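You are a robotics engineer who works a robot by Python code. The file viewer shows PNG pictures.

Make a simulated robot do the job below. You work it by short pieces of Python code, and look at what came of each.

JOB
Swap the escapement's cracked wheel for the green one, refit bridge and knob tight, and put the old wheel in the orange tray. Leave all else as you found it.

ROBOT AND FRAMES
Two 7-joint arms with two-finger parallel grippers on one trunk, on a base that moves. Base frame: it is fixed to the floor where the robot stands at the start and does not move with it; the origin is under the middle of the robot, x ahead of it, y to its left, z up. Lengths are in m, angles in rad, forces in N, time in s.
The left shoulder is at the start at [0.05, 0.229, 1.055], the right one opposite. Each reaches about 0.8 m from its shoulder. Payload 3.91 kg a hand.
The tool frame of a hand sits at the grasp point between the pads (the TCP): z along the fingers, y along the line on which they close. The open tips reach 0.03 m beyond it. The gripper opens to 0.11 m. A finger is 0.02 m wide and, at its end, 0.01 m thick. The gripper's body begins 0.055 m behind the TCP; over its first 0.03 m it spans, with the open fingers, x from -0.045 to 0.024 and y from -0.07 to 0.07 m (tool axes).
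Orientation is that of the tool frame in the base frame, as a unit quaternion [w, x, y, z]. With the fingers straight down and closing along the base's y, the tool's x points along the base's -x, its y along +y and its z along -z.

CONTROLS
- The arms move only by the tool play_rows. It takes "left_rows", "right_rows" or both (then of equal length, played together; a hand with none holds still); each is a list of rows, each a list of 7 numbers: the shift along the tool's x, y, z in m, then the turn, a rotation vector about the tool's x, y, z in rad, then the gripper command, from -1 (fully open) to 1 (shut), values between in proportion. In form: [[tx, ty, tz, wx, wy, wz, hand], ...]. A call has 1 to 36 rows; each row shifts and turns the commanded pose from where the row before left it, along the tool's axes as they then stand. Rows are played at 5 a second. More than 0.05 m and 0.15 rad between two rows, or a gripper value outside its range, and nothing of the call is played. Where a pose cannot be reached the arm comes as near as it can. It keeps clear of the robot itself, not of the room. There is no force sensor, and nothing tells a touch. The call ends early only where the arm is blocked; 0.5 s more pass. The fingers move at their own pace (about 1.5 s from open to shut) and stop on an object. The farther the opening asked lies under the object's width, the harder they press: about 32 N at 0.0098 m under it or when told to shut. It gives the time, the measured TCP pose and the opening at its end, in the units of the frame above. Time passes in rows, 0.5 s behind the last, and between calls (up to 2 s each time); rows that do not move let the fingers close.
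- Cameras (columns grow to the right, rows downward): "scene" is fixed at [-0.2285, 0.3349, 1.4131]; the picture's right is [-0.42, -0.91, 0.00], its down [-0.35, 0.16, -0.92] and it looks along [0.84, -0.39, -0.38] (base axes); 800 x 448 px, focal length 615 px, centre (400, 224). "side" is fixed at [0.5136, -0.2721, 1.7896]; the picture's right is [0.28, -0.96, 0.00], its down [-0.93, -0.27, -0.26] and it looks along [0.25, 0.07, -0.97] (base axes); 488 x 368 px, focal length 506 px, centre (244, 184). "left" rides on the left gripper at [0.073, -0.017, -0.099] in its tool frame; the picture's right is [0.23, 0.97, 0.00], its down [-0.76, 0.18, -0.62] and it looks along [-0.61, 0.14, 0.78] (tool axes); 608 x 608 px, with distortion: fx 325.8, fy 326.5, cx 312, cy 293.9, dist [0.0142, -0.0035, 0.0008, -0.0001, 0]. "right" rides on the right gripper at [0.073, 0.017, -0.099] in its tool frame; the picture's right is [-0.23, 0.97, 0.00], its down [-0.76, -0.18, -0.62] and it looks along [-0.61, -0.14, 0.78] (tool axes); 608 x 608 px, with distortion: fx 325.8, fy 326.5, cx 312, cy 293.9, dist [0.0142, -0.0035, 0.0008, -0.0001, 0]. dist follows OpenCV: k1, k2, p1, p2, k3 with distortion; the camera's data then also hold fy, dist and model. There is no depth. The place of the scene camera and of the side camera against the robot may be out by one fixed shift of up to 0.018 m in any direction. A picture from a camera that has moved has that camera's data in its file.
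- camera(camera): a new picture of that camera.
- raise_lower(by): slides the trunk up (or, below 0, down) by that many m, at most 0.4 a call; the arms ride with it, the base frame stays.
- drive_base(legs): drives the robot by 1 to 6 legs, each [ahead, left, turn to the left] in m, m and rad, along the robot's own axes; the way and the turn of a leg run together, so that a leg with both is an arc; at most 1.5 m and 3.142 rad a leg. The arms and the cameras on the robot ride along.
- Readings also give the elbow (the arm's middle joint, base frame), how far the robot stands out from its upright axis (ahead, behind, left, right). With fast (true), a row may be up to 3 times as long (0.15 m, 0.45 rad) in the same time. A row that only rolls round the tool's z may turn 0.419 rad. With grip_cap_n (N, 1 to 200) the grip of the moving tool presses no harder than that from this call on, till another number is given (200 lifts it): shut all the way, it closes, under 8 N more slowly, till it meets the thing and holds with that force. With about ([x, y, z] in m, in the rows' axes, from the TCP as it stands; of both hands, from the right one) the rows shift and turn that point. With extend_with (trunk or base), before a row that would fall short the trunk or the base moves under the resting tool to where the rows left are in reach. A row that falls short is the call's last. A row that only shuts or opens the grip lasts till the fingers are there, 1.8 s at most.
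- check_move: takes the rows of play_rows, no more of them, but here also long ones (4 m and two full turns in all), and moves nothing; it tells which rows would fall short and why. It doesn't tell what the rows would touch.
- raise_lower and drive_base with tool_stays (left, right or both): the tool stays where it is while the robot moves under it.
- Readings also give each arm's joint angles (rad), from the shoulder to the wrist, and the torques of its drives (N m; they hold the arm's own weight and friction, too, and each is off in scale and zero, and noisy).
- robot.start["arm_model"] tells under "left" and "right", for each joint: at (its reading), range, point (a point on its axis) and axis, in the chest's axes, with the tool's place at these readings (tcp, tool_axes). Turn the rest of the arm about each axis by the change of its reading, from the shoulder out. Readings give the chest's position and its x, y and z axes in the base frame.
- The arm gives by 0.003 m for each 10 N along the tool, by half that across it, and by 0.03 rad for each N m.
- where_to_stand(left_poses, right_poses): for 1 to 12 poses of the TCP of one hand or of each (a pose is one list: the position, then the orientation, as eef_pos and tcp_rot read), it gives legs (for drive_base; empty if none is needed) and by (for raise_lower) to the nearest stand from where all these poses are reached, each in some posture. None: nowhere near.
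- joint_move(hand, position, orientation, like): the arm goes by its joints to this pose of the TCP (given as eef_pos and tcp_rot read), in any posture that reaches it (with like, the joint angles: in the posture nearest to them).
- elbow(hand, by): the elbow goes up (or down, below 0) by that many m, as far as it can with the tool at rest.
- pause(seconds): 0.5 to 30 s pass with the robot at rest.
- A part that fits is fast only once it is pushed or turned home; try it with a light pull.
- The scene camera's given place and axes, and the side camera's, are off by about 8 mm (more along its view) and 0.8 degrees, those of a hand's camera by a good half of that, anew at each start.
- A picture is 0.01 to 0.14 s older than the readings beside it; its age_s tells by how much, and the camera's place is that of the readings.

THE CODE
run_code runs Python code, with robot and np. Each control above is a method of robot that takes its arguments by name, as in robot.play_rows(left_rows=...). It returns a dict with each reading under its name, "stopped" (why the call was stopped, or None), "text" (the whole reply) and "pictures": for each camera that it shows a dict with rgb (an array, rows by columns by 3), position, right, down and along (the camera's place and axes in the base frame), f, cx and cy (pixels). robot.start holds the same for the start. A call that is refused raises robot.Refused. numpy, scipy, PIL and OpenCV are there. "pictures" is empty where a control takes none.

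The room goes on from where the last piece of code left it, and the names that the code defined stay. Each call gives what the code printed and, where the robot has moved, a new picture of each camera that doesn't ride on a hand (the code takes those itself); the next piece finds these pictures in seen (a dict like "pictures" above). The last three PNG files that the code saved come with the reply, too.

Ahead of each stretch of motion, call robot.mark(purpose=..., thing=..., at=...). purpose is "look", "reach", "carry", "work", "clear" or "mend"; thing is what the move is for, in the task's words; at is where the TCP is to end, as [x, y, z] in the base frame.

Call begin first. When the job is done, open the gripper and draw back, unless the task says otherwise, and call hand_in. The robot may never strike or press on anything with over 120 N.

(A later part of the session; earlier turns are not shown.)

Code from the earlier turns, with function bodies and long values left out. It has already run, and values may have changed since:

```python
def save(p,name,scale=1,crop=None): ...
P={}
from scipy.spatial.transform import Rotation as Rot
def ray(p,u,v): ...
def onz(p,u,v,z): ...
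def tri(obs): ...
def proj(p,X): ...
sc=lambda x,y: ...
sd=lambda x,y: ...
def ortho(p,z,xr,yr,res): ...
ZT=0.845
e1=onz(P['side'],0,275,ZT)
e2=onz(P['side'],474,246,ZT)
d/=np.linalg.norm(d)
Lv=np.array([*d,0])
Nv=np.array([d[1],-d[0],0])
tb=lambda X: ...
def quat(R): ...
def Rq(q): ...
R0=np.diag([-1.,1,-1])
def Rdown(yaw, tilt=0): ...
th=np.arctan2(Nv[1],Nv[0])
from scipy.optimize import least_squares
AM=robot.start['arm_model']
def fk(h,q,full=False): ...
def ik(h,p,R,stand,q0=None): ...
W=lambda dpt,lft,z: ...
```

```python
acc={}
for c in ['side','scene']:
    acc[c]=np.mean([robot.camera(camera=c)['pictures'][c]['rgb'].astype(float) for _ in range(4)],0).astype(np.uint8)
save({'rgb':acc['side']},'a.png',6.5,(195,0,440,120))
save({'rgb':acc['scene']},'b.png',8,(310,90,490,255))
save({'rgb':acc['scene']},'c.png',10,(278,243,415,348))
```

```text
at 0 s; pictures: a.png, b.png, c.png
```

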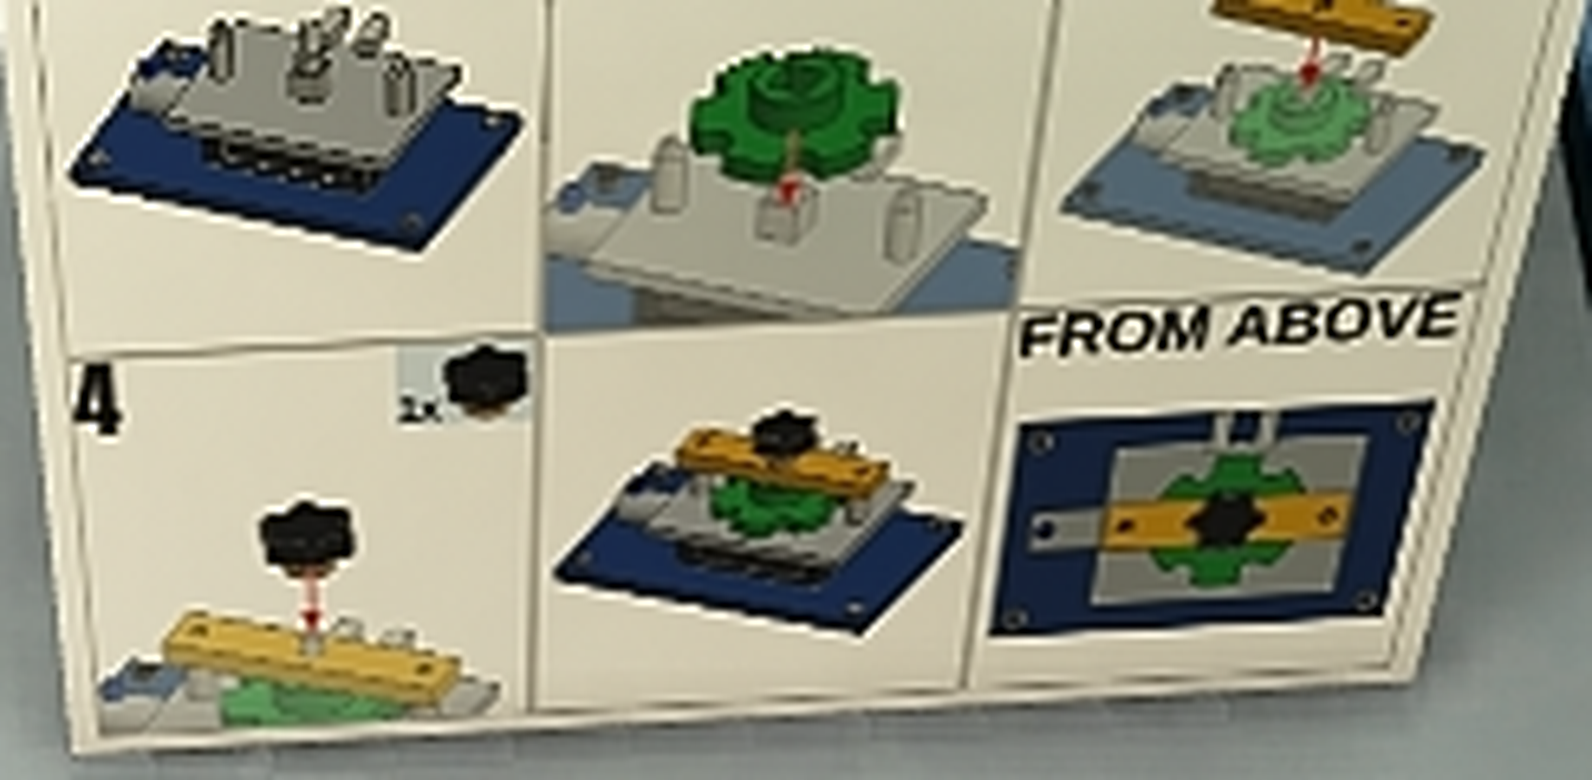

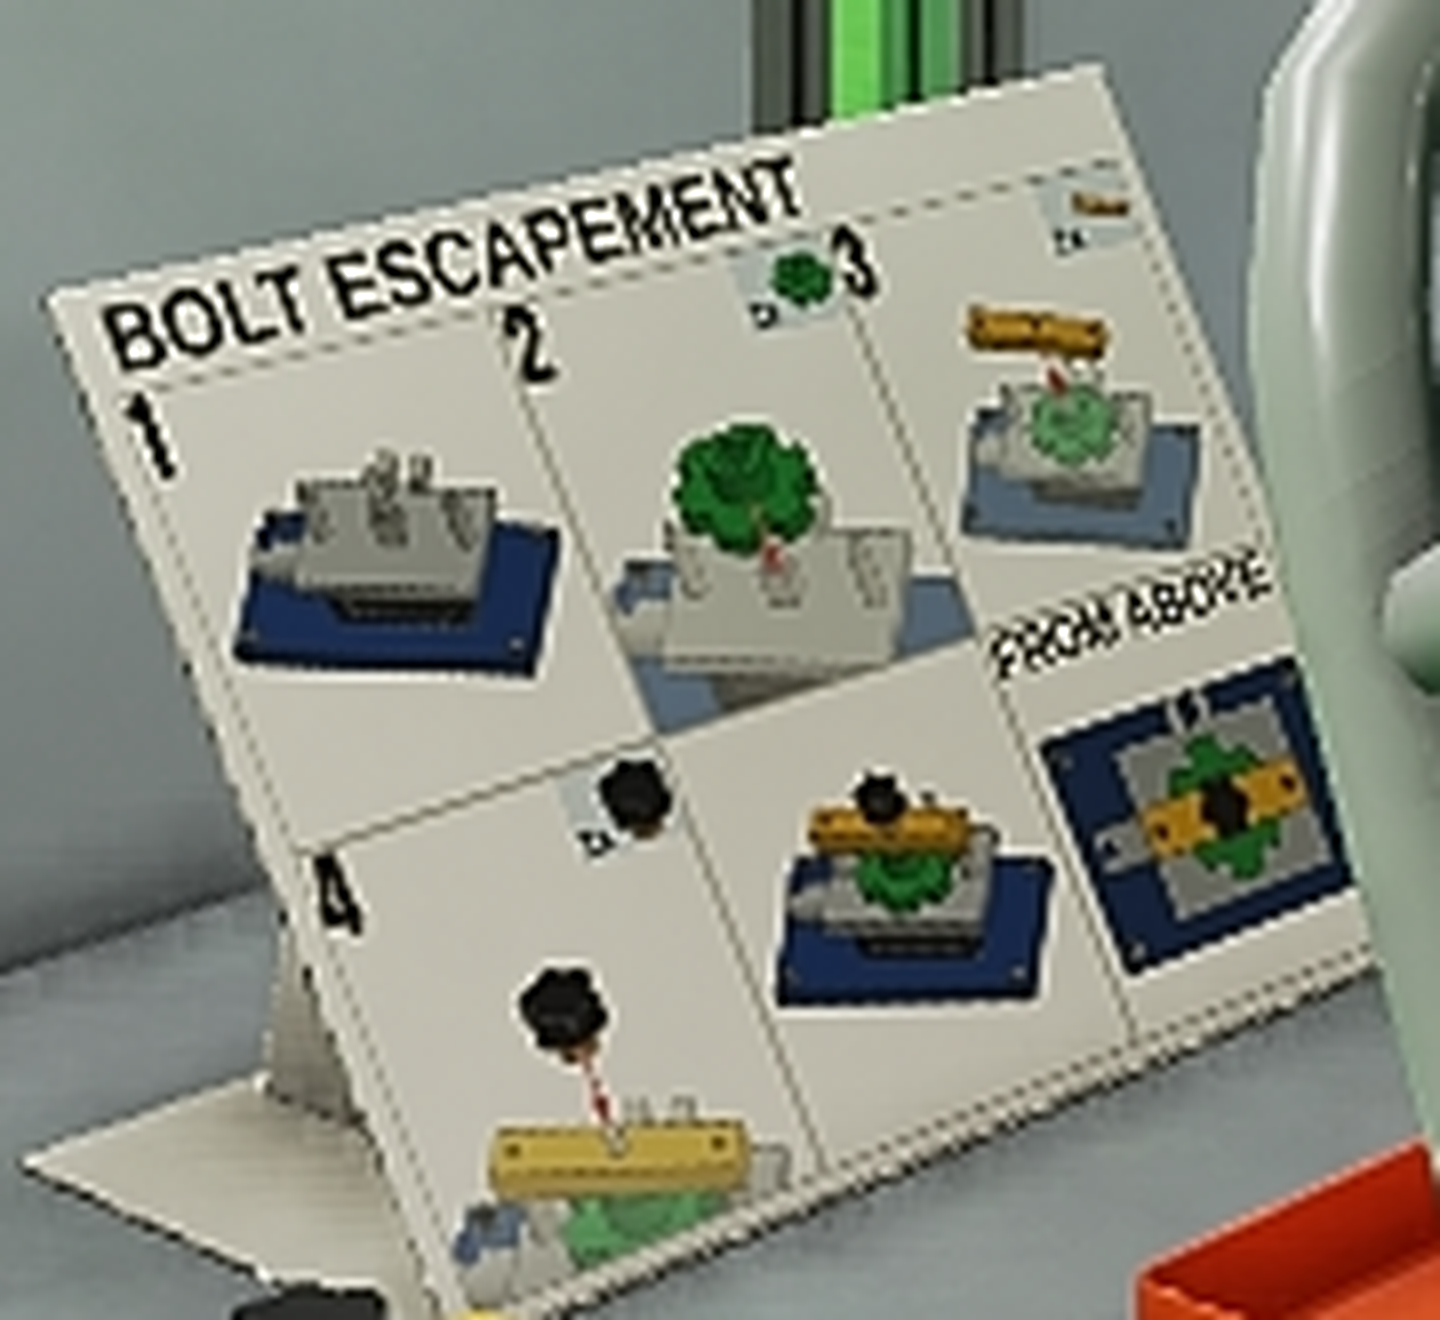

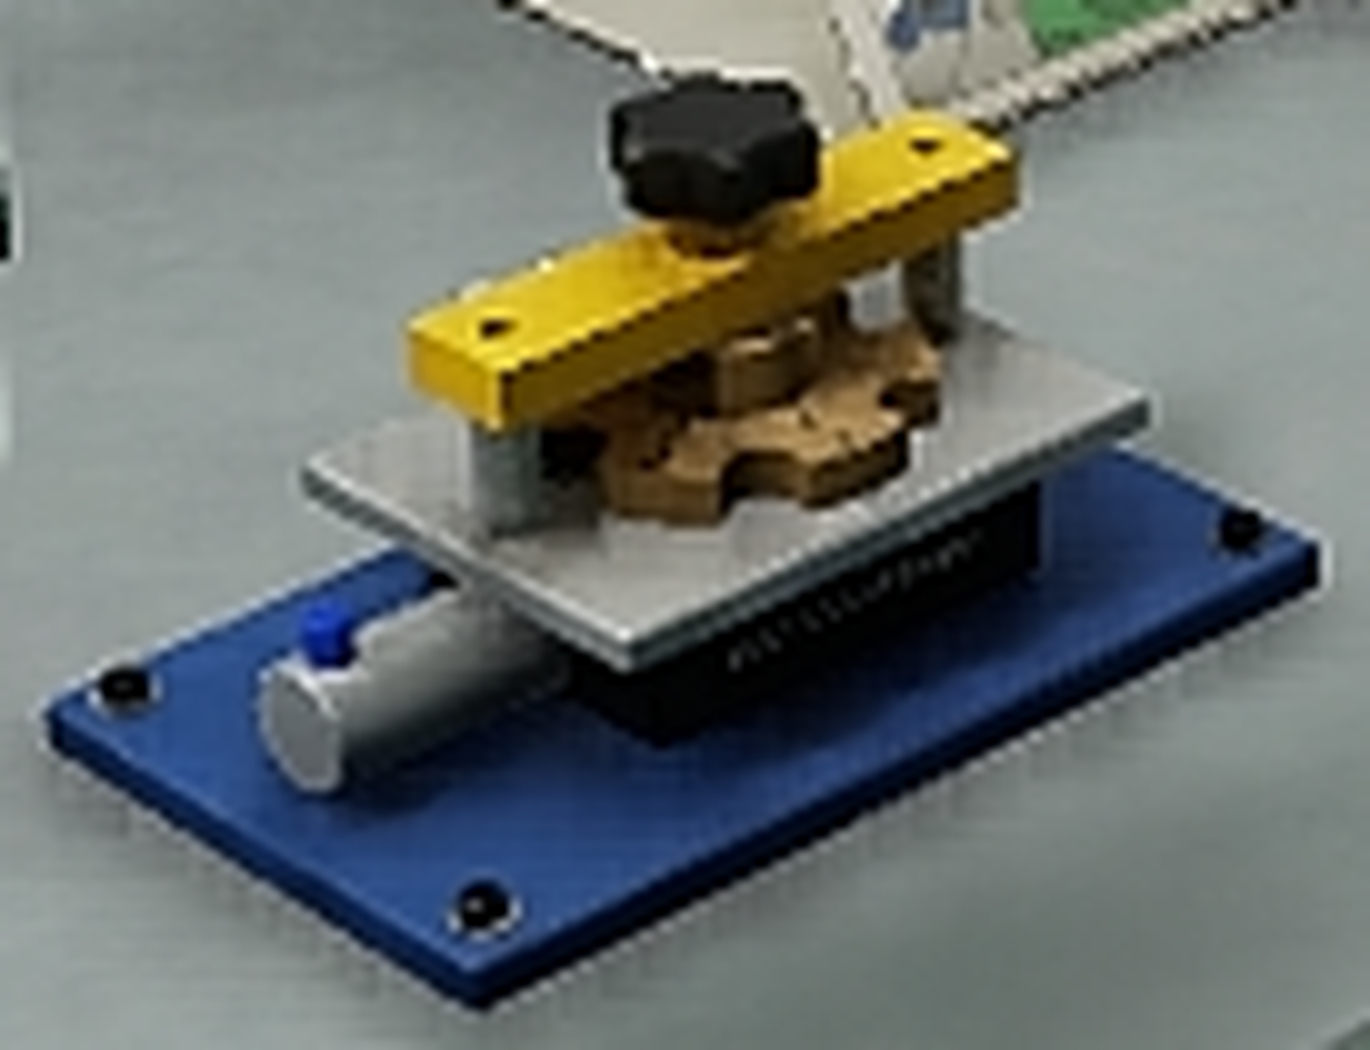

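```python
P0=dict(P);P0['side']={**P['side'],'rgb':acc['side']};P0['scene']={**P['scene'],'rgb':acc['scene']}
robot.mark(purpose='reach',thing='knob',at=[0.677,-0.175,1.112])
r=robot.drive_base(legs=[[0.3,0,0]]);print(r['text'])
LOG=[]
def snap(c,n=1):
    rs=[robot.camera(camera=c) for _ in range(n)]
    p=dict(rs[-1]['pictures'][c]);p['rgb']=np.mean([x['pictures'][c]['rgb'].astype(float) for x in rs],0).round().astype(np.uint8)
    p['cam']=c;p['read']={k:v for k,v in rs[-1].items() if k not in('pictures','text')}
    p['id']=len(LOG);LOG.append(p);return p
a=snap('left');b=snap('right');print(a['read'])
save(a,'l.png',1.5);save(b,'r.png',1.5)
```

```text
time: 2.3
left_eef_pos: [0.7776, 0.2428, 1.0618]
left_tcp_rot: [0.0, 0.0, 1.0, 0.0]
left_opening: 0.1101
left_joint angles: [1.831, 0.754, -1.316, 1.51, -1.391, 2.009, -2.32]
left_joint torques: [13.52, -0.54, 5.06, -0.26, 0.06, 0.07, -0.01]
left_elbow: [0.5819, 0.4257, 1.1227]
right_eef_pos: [0.6773, -0.1759, 1.1127]
right_tcp_rot: [-0.001, 0.001, 1.0, 0.001]
right_opening: 0.11
right_joint angles: [2.025, 0.726, -1.318, 1.784, -1.079, 2.011, -1.925]
right_joint torques: [6.77, 0.75, 6.59, -2.81, 0.03, -0.01, -0.04]
right_elbow: [0.567, -0.4197, 1.1665]
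trunk travel left (down, up): [-0.275, 0.228]
robot x, y, heading: [0.3035, -0.0032, 0.0]
stands out: [0.527, 0.295, 0.496, 0.488]
chest position: [0.2993, -0.0004, 1.0554]
chest axes: [[1.0, 0.0, -0.0003], [0.0, 1.0, 0.0], [0.0003, 0.0, 1.0]]
{'stopped': None, 'taken': ''}
at 2 s; pictures: scene, side, l.png, r.png
```

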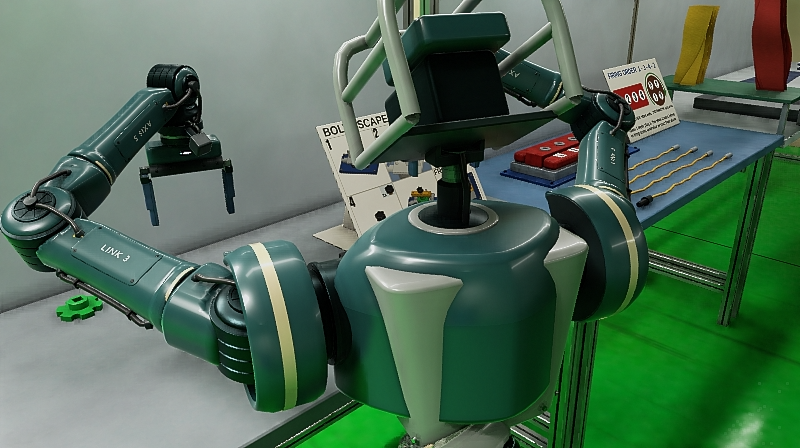

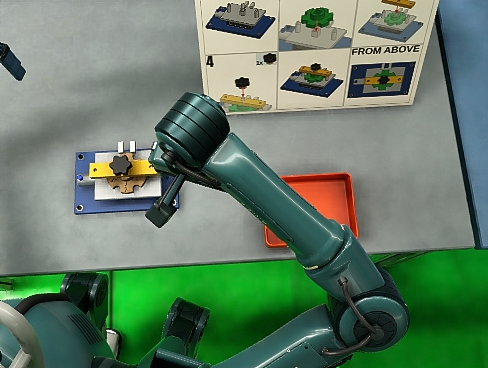

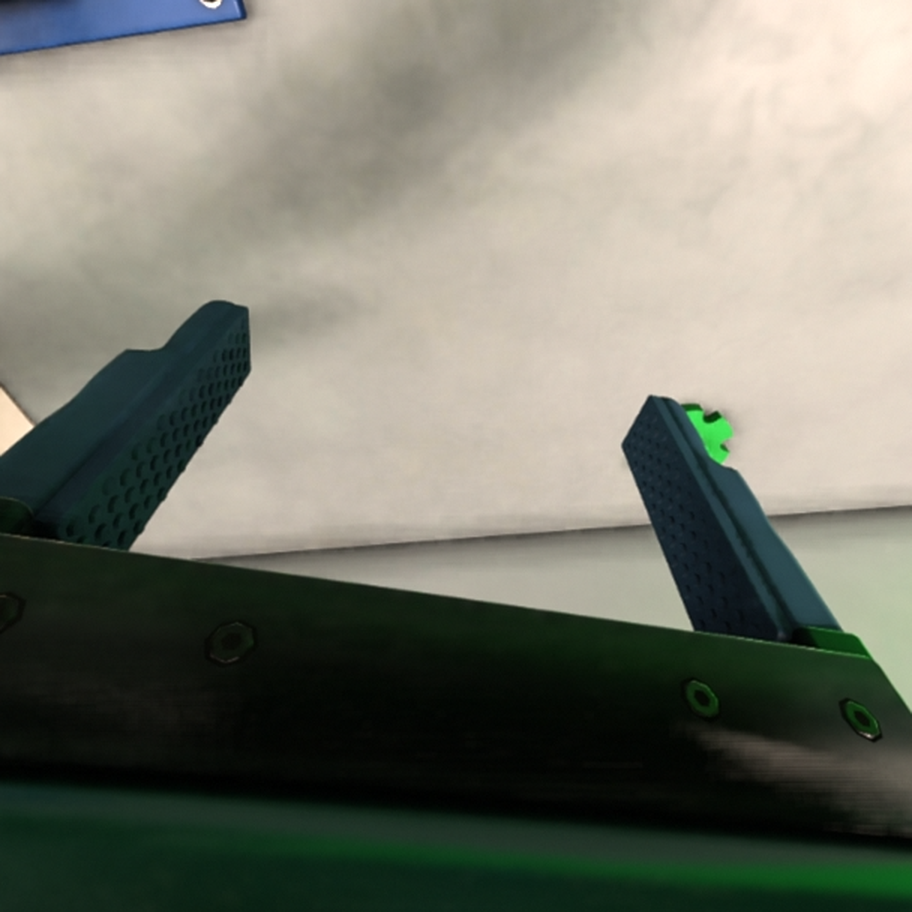

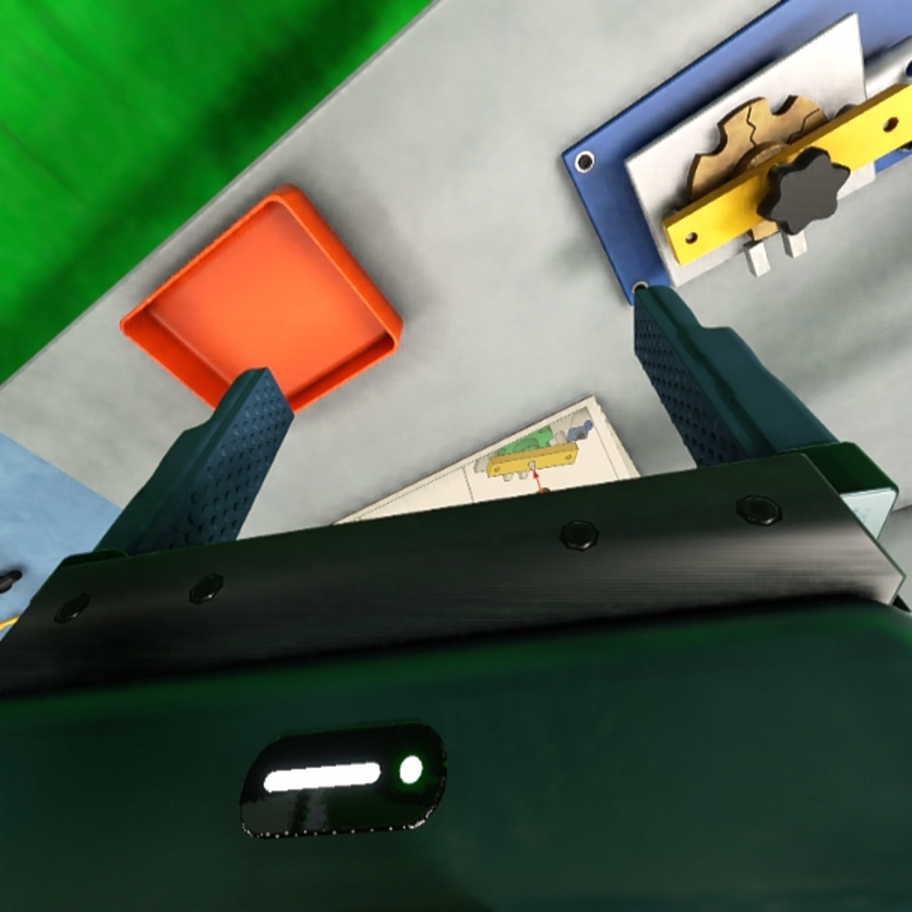

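```python
import pickle
S1={c:snap(c,2) for c in ['scene','side']}
stand=(0.3,0,0,1.056)
K=np.array([0.702,0.005,0.962])
for h,yaws in [('left',[-1.286,-0.239,0.344,0.808,1.915]),('right',[-1.226,0,0.344,0.8,1.3,1.915])]:
    q=None
    for y in yaws:
        q,e=ik(h,K,Rdown(y),stand,q);print(h,y,q,round(e,4),fk(h,q,True)[2][3]+[.3,0,1.056])
print('green',onz(S1['scene'],79,299,0.865),onz(a,700/1.5,432/1.5,0.853))
save(b,'r.png',6,(365,0,608,215));save(S1['scene'],'s.png',12,(45,280,115,330))
```

```text
left -1.286 [ 1.6496  0.2729 -1.3565  1.7211 -1.4579  1.7913 -2.9586] 0.0 [0.6525 0.2938 1.0842]
left -0.239 [ 1.6878  0.2801 -1.4003  1.7211 -1.4269  1.7531 -1.9167] 0.0 [0.6509 0.2958 1.0948]
left 0.344 [ 1.7119  0.2838 -1.4279  1.7212 -1.4075  1.7292 -1.3374] 0.0 [0.6497 0.2968 1.1015]
left 0.808 [ 1.733   0.2864 -1.452   1.7212 -1.3906  1.7084 -0.877 ] 0.0 [0.6486 0.2976 1.1073]
left 1.915 [ 1.797   0.2915 -1.5251  1.7212 -1.3393  1.6463  0.217 ] 0.0 [0.6447 0.299  1.1248]
right -1.226 [ 1.863   0.2603 -1.6004  1.6961 -1.2849  1.5813 -0.4825] 0.0 [ 0.642  -0.2894  1.1432]
right 0 [ 1.7937  0.2595 -1.5213  1.6962 -1.3431  1.6481 -1.6907] 0.0 [ 0.647  -0.2892  1.1243]
right 0.344 [ 1.7754  0.2584 -1.5005  1.6962 -1.3582  1.6659 -2.0306] 0.0 [ 0.6482 -0.2889  1.1193]
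right 0.8 [ 1.7533  0.2567 -1.4752  1.6964 -1.3766  1.6876 -2.4821] 0.0 [ 0.6495 -0.2884  1.1132]
right 1.3 [ 1.7311  0.2545 -1.45    1.6965 -1.3949  1.7094 -2.9779] 0.0 [ 0.6507 -0.2878  1.1071]
right 1.915 [ 1.6178  0.2076 -1.3152  1.9265 -1.5707  1.8465 -3.002 ] 0.0899 [ 0.6568 -0.2739  1.0755]
green [0.8966 0.4504 0.865 ] [0.894  0.4579 0.853 ]
at 2 s; pictures: r.png, s.png
```

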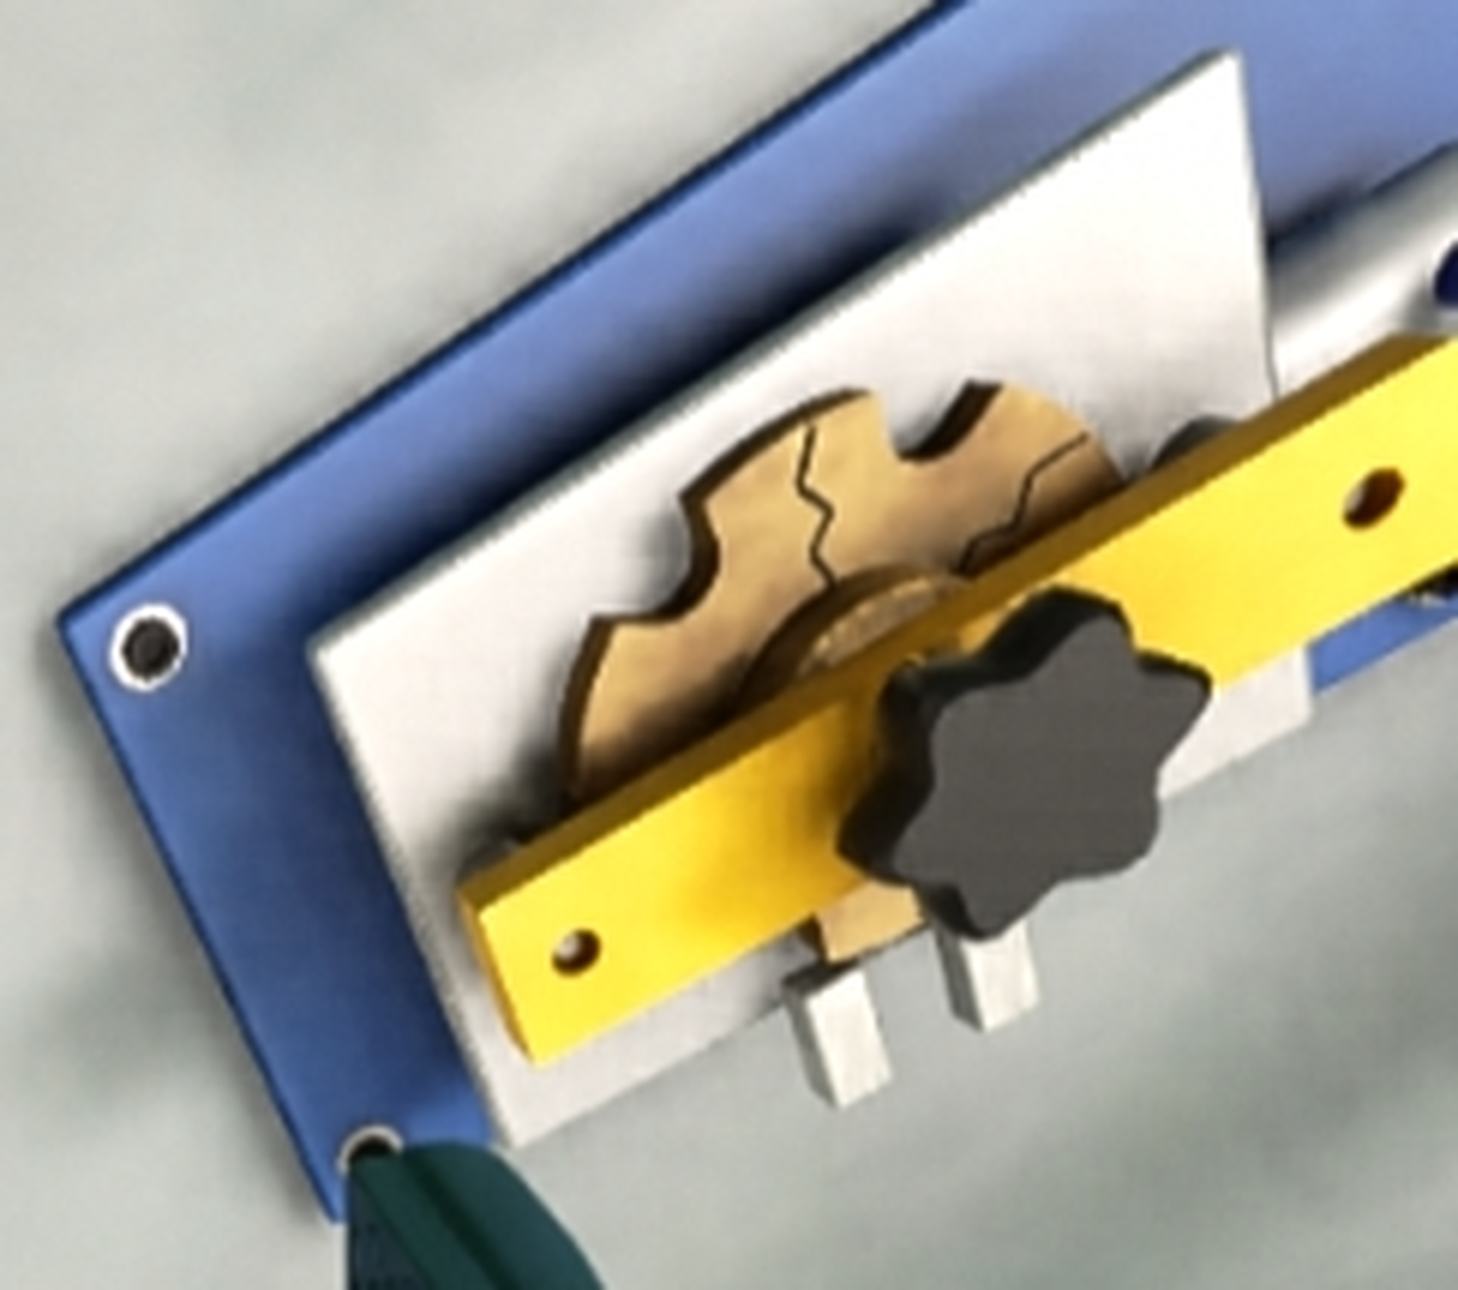

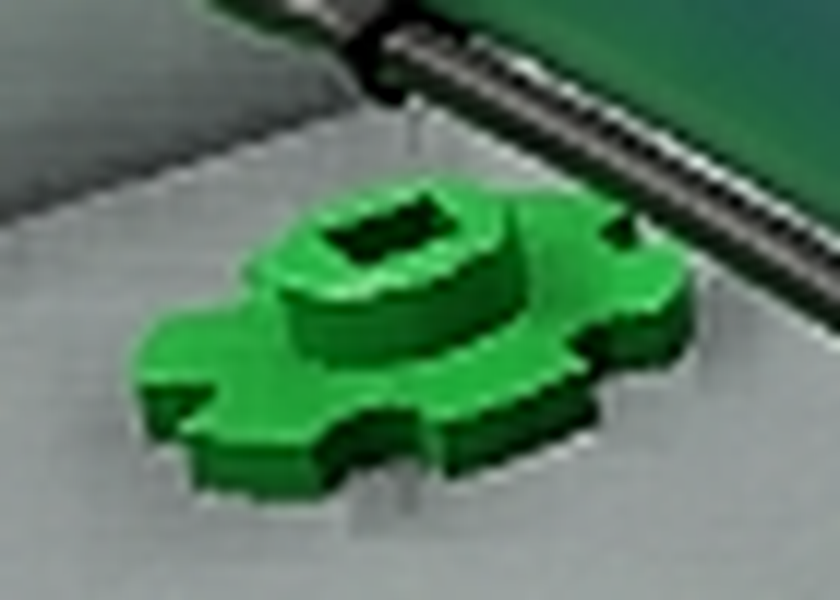

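```python
CAMT={}
for h,sg in (('left',-1),('right',1)):
    CAMT[h]=dict(t=np.array([0.073,0.017*sg,-0.099]))
    p=P0[h];Rt=Rq(robot.start[h+'_tcp_rot'])
    M=Rt.T@np.stack([p['right'],p['down'],p['along']],1);U,_,Vt=np.linalg.svd(M);CAMT[h]['R']=U@Vt
    print(h,Rt.T@(p['position']-robot.start[h+'_eef_pos']),CAMT[h]['R'])
def campose(h,p,R,C=None):
    C=C or CAMT[h];M=R@C['R']
    return dict(position=p+R@C['t'],right=M[:,0],down=M[:,1],along=M[:,2],f=325.8,fy=326.5,cx=312.,cy=293.9,dist=np.array([0.0142,-0.0035,0.0008,-0.0001,0]))
for pos,yaw in [([.677,-.176,1.112],0),([.665,-.21,1.112],.344),([.66,-.20,1.112],.5),([.65,-.20,1.112],.6)]:
    print(pos,yaw,proj(campose('right',np.array(pos),Rdown(yaw)),np.array([[.702,.005,.95],[.702,.005,.89],[.686,.052,.926],[.719,-.042,.926]])).round().tolist())
CMD={'left':[np.array([0.7782,0.2425,1.0615]),R0.copy(),-1.0],'right':[np.array([0.6773,-0.1756,1.1125]),Rq([0,0.001,1,0.001]),-1.0]}
G=lambda op:float(np.clip(1-op/0.055,-1,1))
from scipy.spatial.transform import Slerp
def prof(n):
    # smooth start and stop
    k=max(1,min(3,n//3));w=np.ones(n)
    if n>=3:
        for i in range(k): w[i]=w[-1-i]=(i+1)/(k+1)
    return np.cumsum(w)/w.sum()
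def path(h,wps,v=0.035,w=0.13,n=None,blend=0.03,start=None):
    """wps: list of (p,R,g) (None keeps). returns list of poses, corners rounded"""
    cur=start or CMD[h];pts=[cur]
    for p,R,g in wps:
        l=pts[-1];pts.append([l[0] if p is None else np.array(p,float),l[1] if R is None else R,l[2] if g is None else g])
    T=[0]
    for a_,b_ in zip(pts[:-1],pts[1:]):
        T.append(T[-1]+max(np.linalg.norm(b_[0]-a_[0])/v,Rot.from_matrix(a_[1].T@b_[1]).magnitude()/w,1e-3))
    T=np.array(T);PP=np.array([x[0] for x in pts]);sl=Slerp(T,Rot.from_matrix([x[1] for x in pts]));gs=[x[2] for x in pts]
    if n is None:
        n=max(1,int(np.ceil(T[-1])))
        while np.max(np.diff(np.r_[0,prof(n)]))*T[-1]>1.001: n+=1
    out=[]
    for s in prof(n)*T[-1]:
        s=min(s,T[-1]);hw=min(blend/v,s,T[-1]-s);ss=np.linspace(s-hw,s+hw,9)
        out.append([np.array([np.interp(ss,T,PP[:,i]).mean() for i in range(3)]),sl(s).as_matrix(),float(np.interp(s,T,gs))])
    return out
def torows(h,poses):
    p,R,_=CMD[h];rows=[]
    for p2,R2,g in poses:
        rows.append([float(x) for x in (*(R.T@(p2-p)),*Rot.from_matrix(R.T@R2).as_rotvec(),g)]);p,R=p2,R2
    return rows
HIST=[];LAST={}
def yawof(R): return np.arctan2(-R[1,0],-R[0,0])
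def report(r,hs):
    for h in hs:
        p=np.array(r[h+'_eef_pos']);R=Rq(r[h+'_tcp_rot'])
        print(h,'t',r['time'],'pos',p,'err mm',((p-CMD[h][0])*1e3).round(1),'rot err',Rot.from_matrix(R@CMD[h][1].T).as_rotvec().round(4),'yaw',round(yawof(R),3),'open',r[h+'_opening'],'\n   q',r[h+'_joint angles'],'tq',r[h+'_joint torques'],'chest z',r['chest position'][2])
    if r['stopped']: print('STOPPED',r['stopped'])
def play(left=None,right=None,check=False,quiet=False,**kw):
    d={h:x for h,x in (('left',left),('right',right)) if x}
    n=max(len(x) for x in d.values());d={h:x+[x[-1]]*(n-len(x)) for h,x in d.items()}
    rows={h+'_rows':torows(h,x) for h,x in d.items()}
    if check:
        print(n,'rows:',robot.check_move(**rows)['text']);return
    r=robot.play_rows(**rows,**kw)
    for h,x in d.items(): CMD[h]=[x[-1][0].copy(),x[-1][1].copy(),x[-1][2]]
    rec={k:v for k,v in r.items() if k not in('pictures',)};rec['cmd']={h:[np.copy(x) for x in CMD[h]] for h in CMD};HIST.append(rec);LAST.clear();LAST.update(rec)
    if not quiet or r['stopped']: report(r,d)
    return r
def snap(c,n=2):
    rs=[robot.camera(camera=c) for _ in range(n)]
    p=dict(rs[-1]['pictures'][c]);p['rgb']=np.mean([x['pictures'][c]['rgb'].astype(float) for x in rs],0).round().astype(np.uint8)
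    p['cam']=c;p['cmd']={h:[np.copy(x) for x in CMD[h]] for h in CMD};p['hist']=len(HIST)-1
    p['id']=len(LOG);LOG.append(p);return p
L1=path('left',[([0.695,0.02,1.05],Rdown(-0.239),G(0.075))])
R1=path('right',[([.66,-.205,1.112],Rdown(.5),-1)],n=len(L1))
play(L1,R1,check=True)
```

```text
left [ 0.0738 -0.016  -0.0989] [[ 0.227  -0.7621 -0.6064]
 [ 0.9739  0.1778  0.1411]
 [ 0.0003 -0.6226  0.7825]]
right [ 0.0727  0.0168 -0.0996] [[-0.2277 -0.7626 -0.6055]
 [ 0.9737 -0.1777 -0.1423]
 [ 0.0009 -0.622   0.783 ]]
[0.677, -0.176, 1.112] 0 [[561.0, 134.0], [520.0, 118.0], [616.0, 87.0], [478.0, 163.0]]
[0.665, -0.21, 1.112] 0.344 [[550.0, 231.0], [516.0, 203.0], [594.0, 208.0], [479.0, 230.0]]
[0.66, -0.2, 1.112] 0.5 [[509.0, 263.0], [483.0, 233.0], [549.0, 248.0], [447.0, 254.0]]
[0.65, -0.2, 1.112] 0.6 [[484.0, 286.0], [463.0, 255.0], [522.0, 274.0], [428.0, 272.0]]
10 rows: every row is in reach
at 2 s; pictures: scene, side
```

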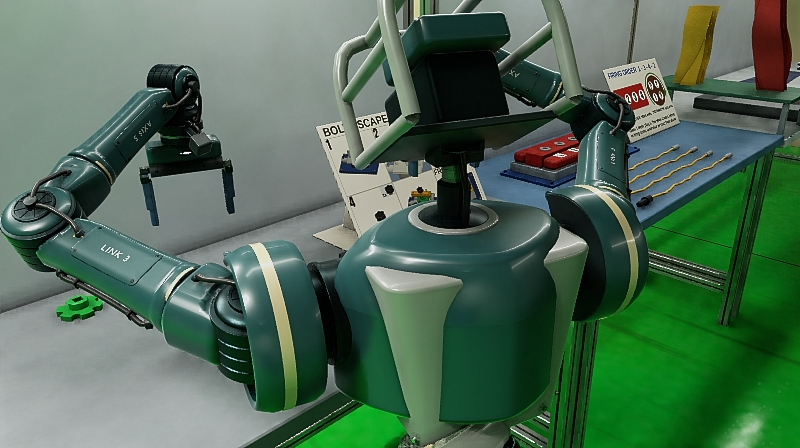

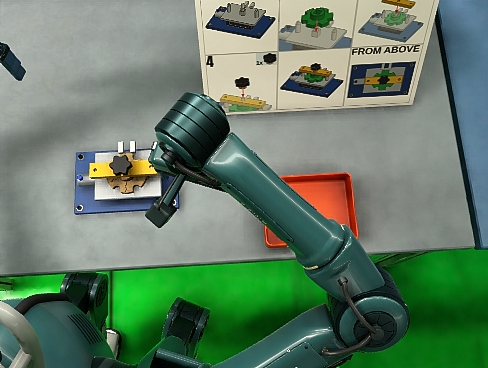

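```python
for p_ in (a,b,S1['scene'],S1['side']): p_['cmd']={h:[np.copy(x) for x in CMD[h]] for h in CMD}
L1=path('left',[([0.705,0.015,1.05],Rdown(-0.239),G(0.075))])
R1=path('right',[([.668,-.205,1.112],Rdown(.344),G(0.055))],n=len(L1))
robot.mark(purpose='reach',thing='knob',at=[0.705,0.015,1.05])
play(L1,R1)
l1=snap('left');r1=snap('right');save(l1,'l.png',2);save(r1,'r.png',2)
```

```text
left t 5.1 pos [0.7066 0.0152 1.0498] err mm [ 1.6  0.2 -0.2] rot err [-0.006   0.0007  0.0024] yaw -0.237 open 0.0751 
   q [2.009, 0.295, -1.52, 1.599, -1.14, 1.724, -2.026] tq [12.53, 1.02, 4.73, -1.8, -0.03, 0.05, -0.05] chest z 1.0559
right t 5.1 pos [ 0.668  -0.2057  1.1122] err mm [ 0.  -0.7  0.2] rot err [ 0.      0.     -0.0002] yaw 0.344 open 0.0547 
   q [2.257, 0.84, -1.604, 1.831, -0.983, 1.897, -2.398] tq [5.31, -1.4, 6.47, -3.94, -0.02, 0.04, 0.02] chest z 1.0559
at 5 s; pictures: scene, side, l.png, r.png
```

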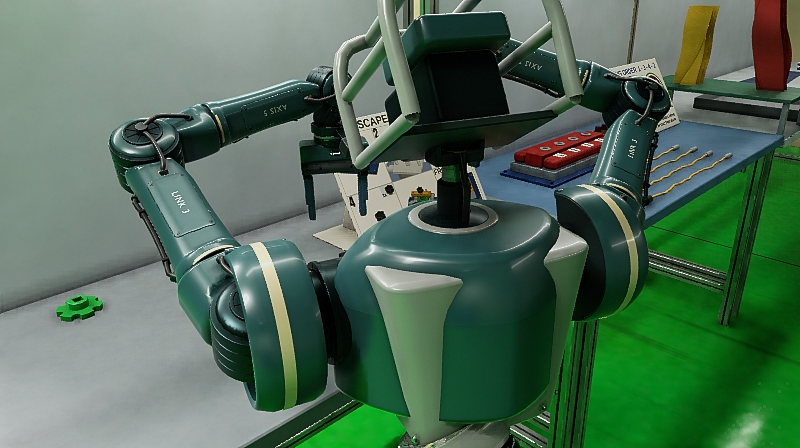

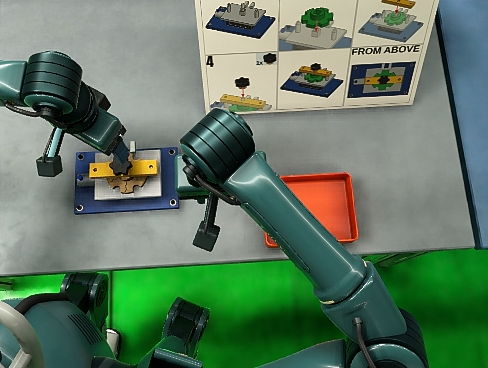

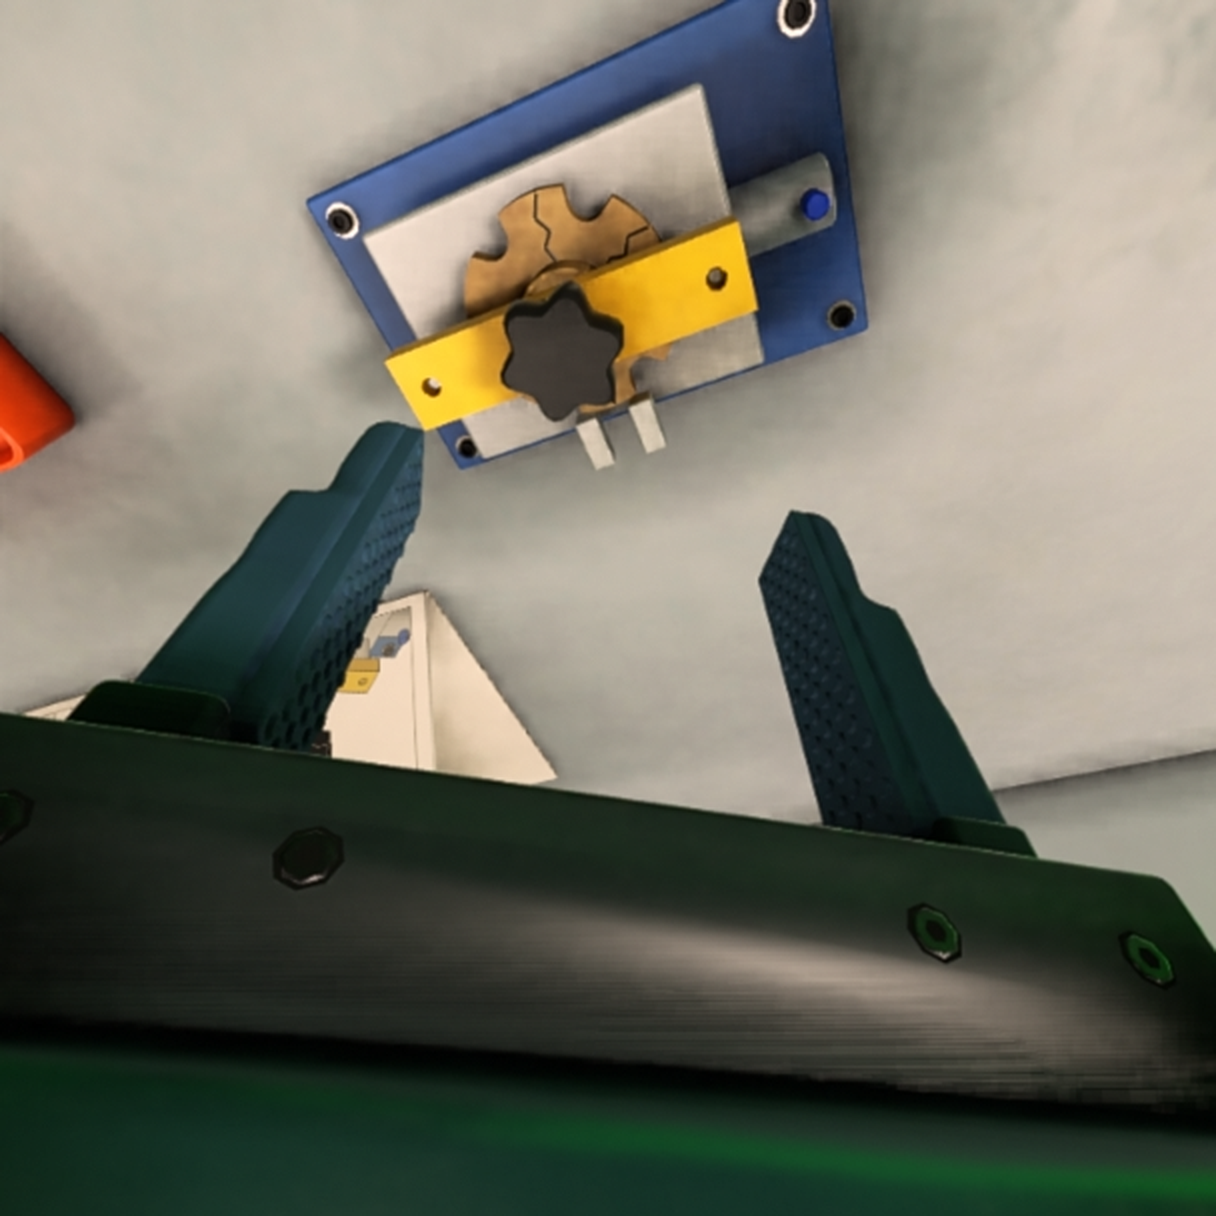

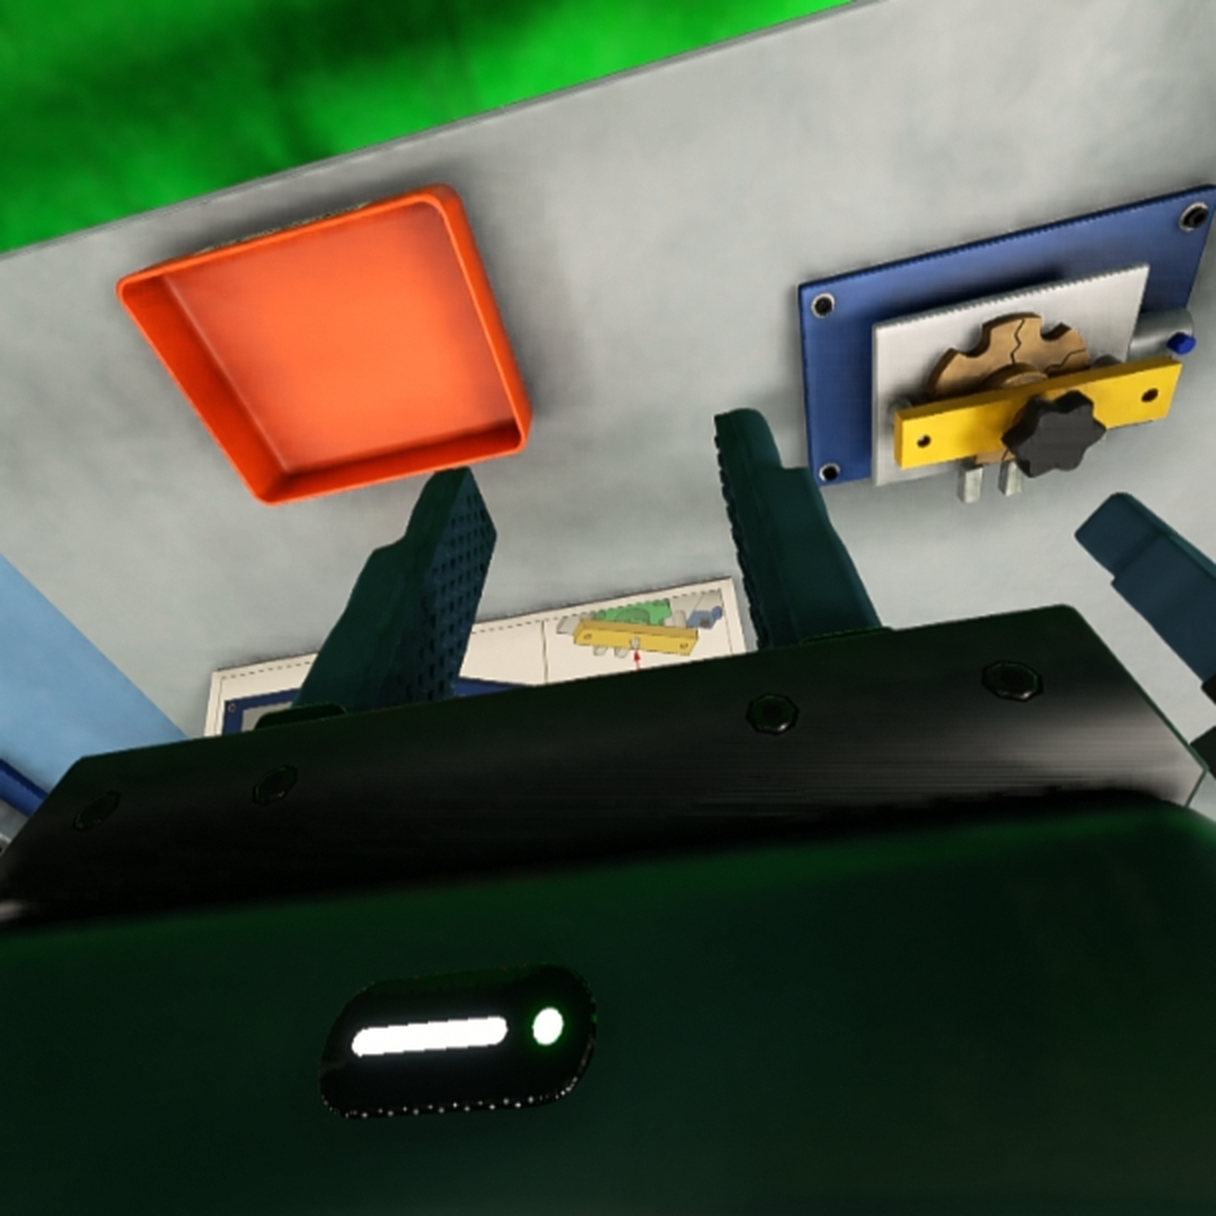

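```python
save(l1,'l.png',5,(140,0,440,280));save(r1,'r.png',6,(385,80,608,270));save(a,'a.png',2,(0,0,608,420))
```

```text
at 5 s; pictures: l.png, r.png, a.png
```

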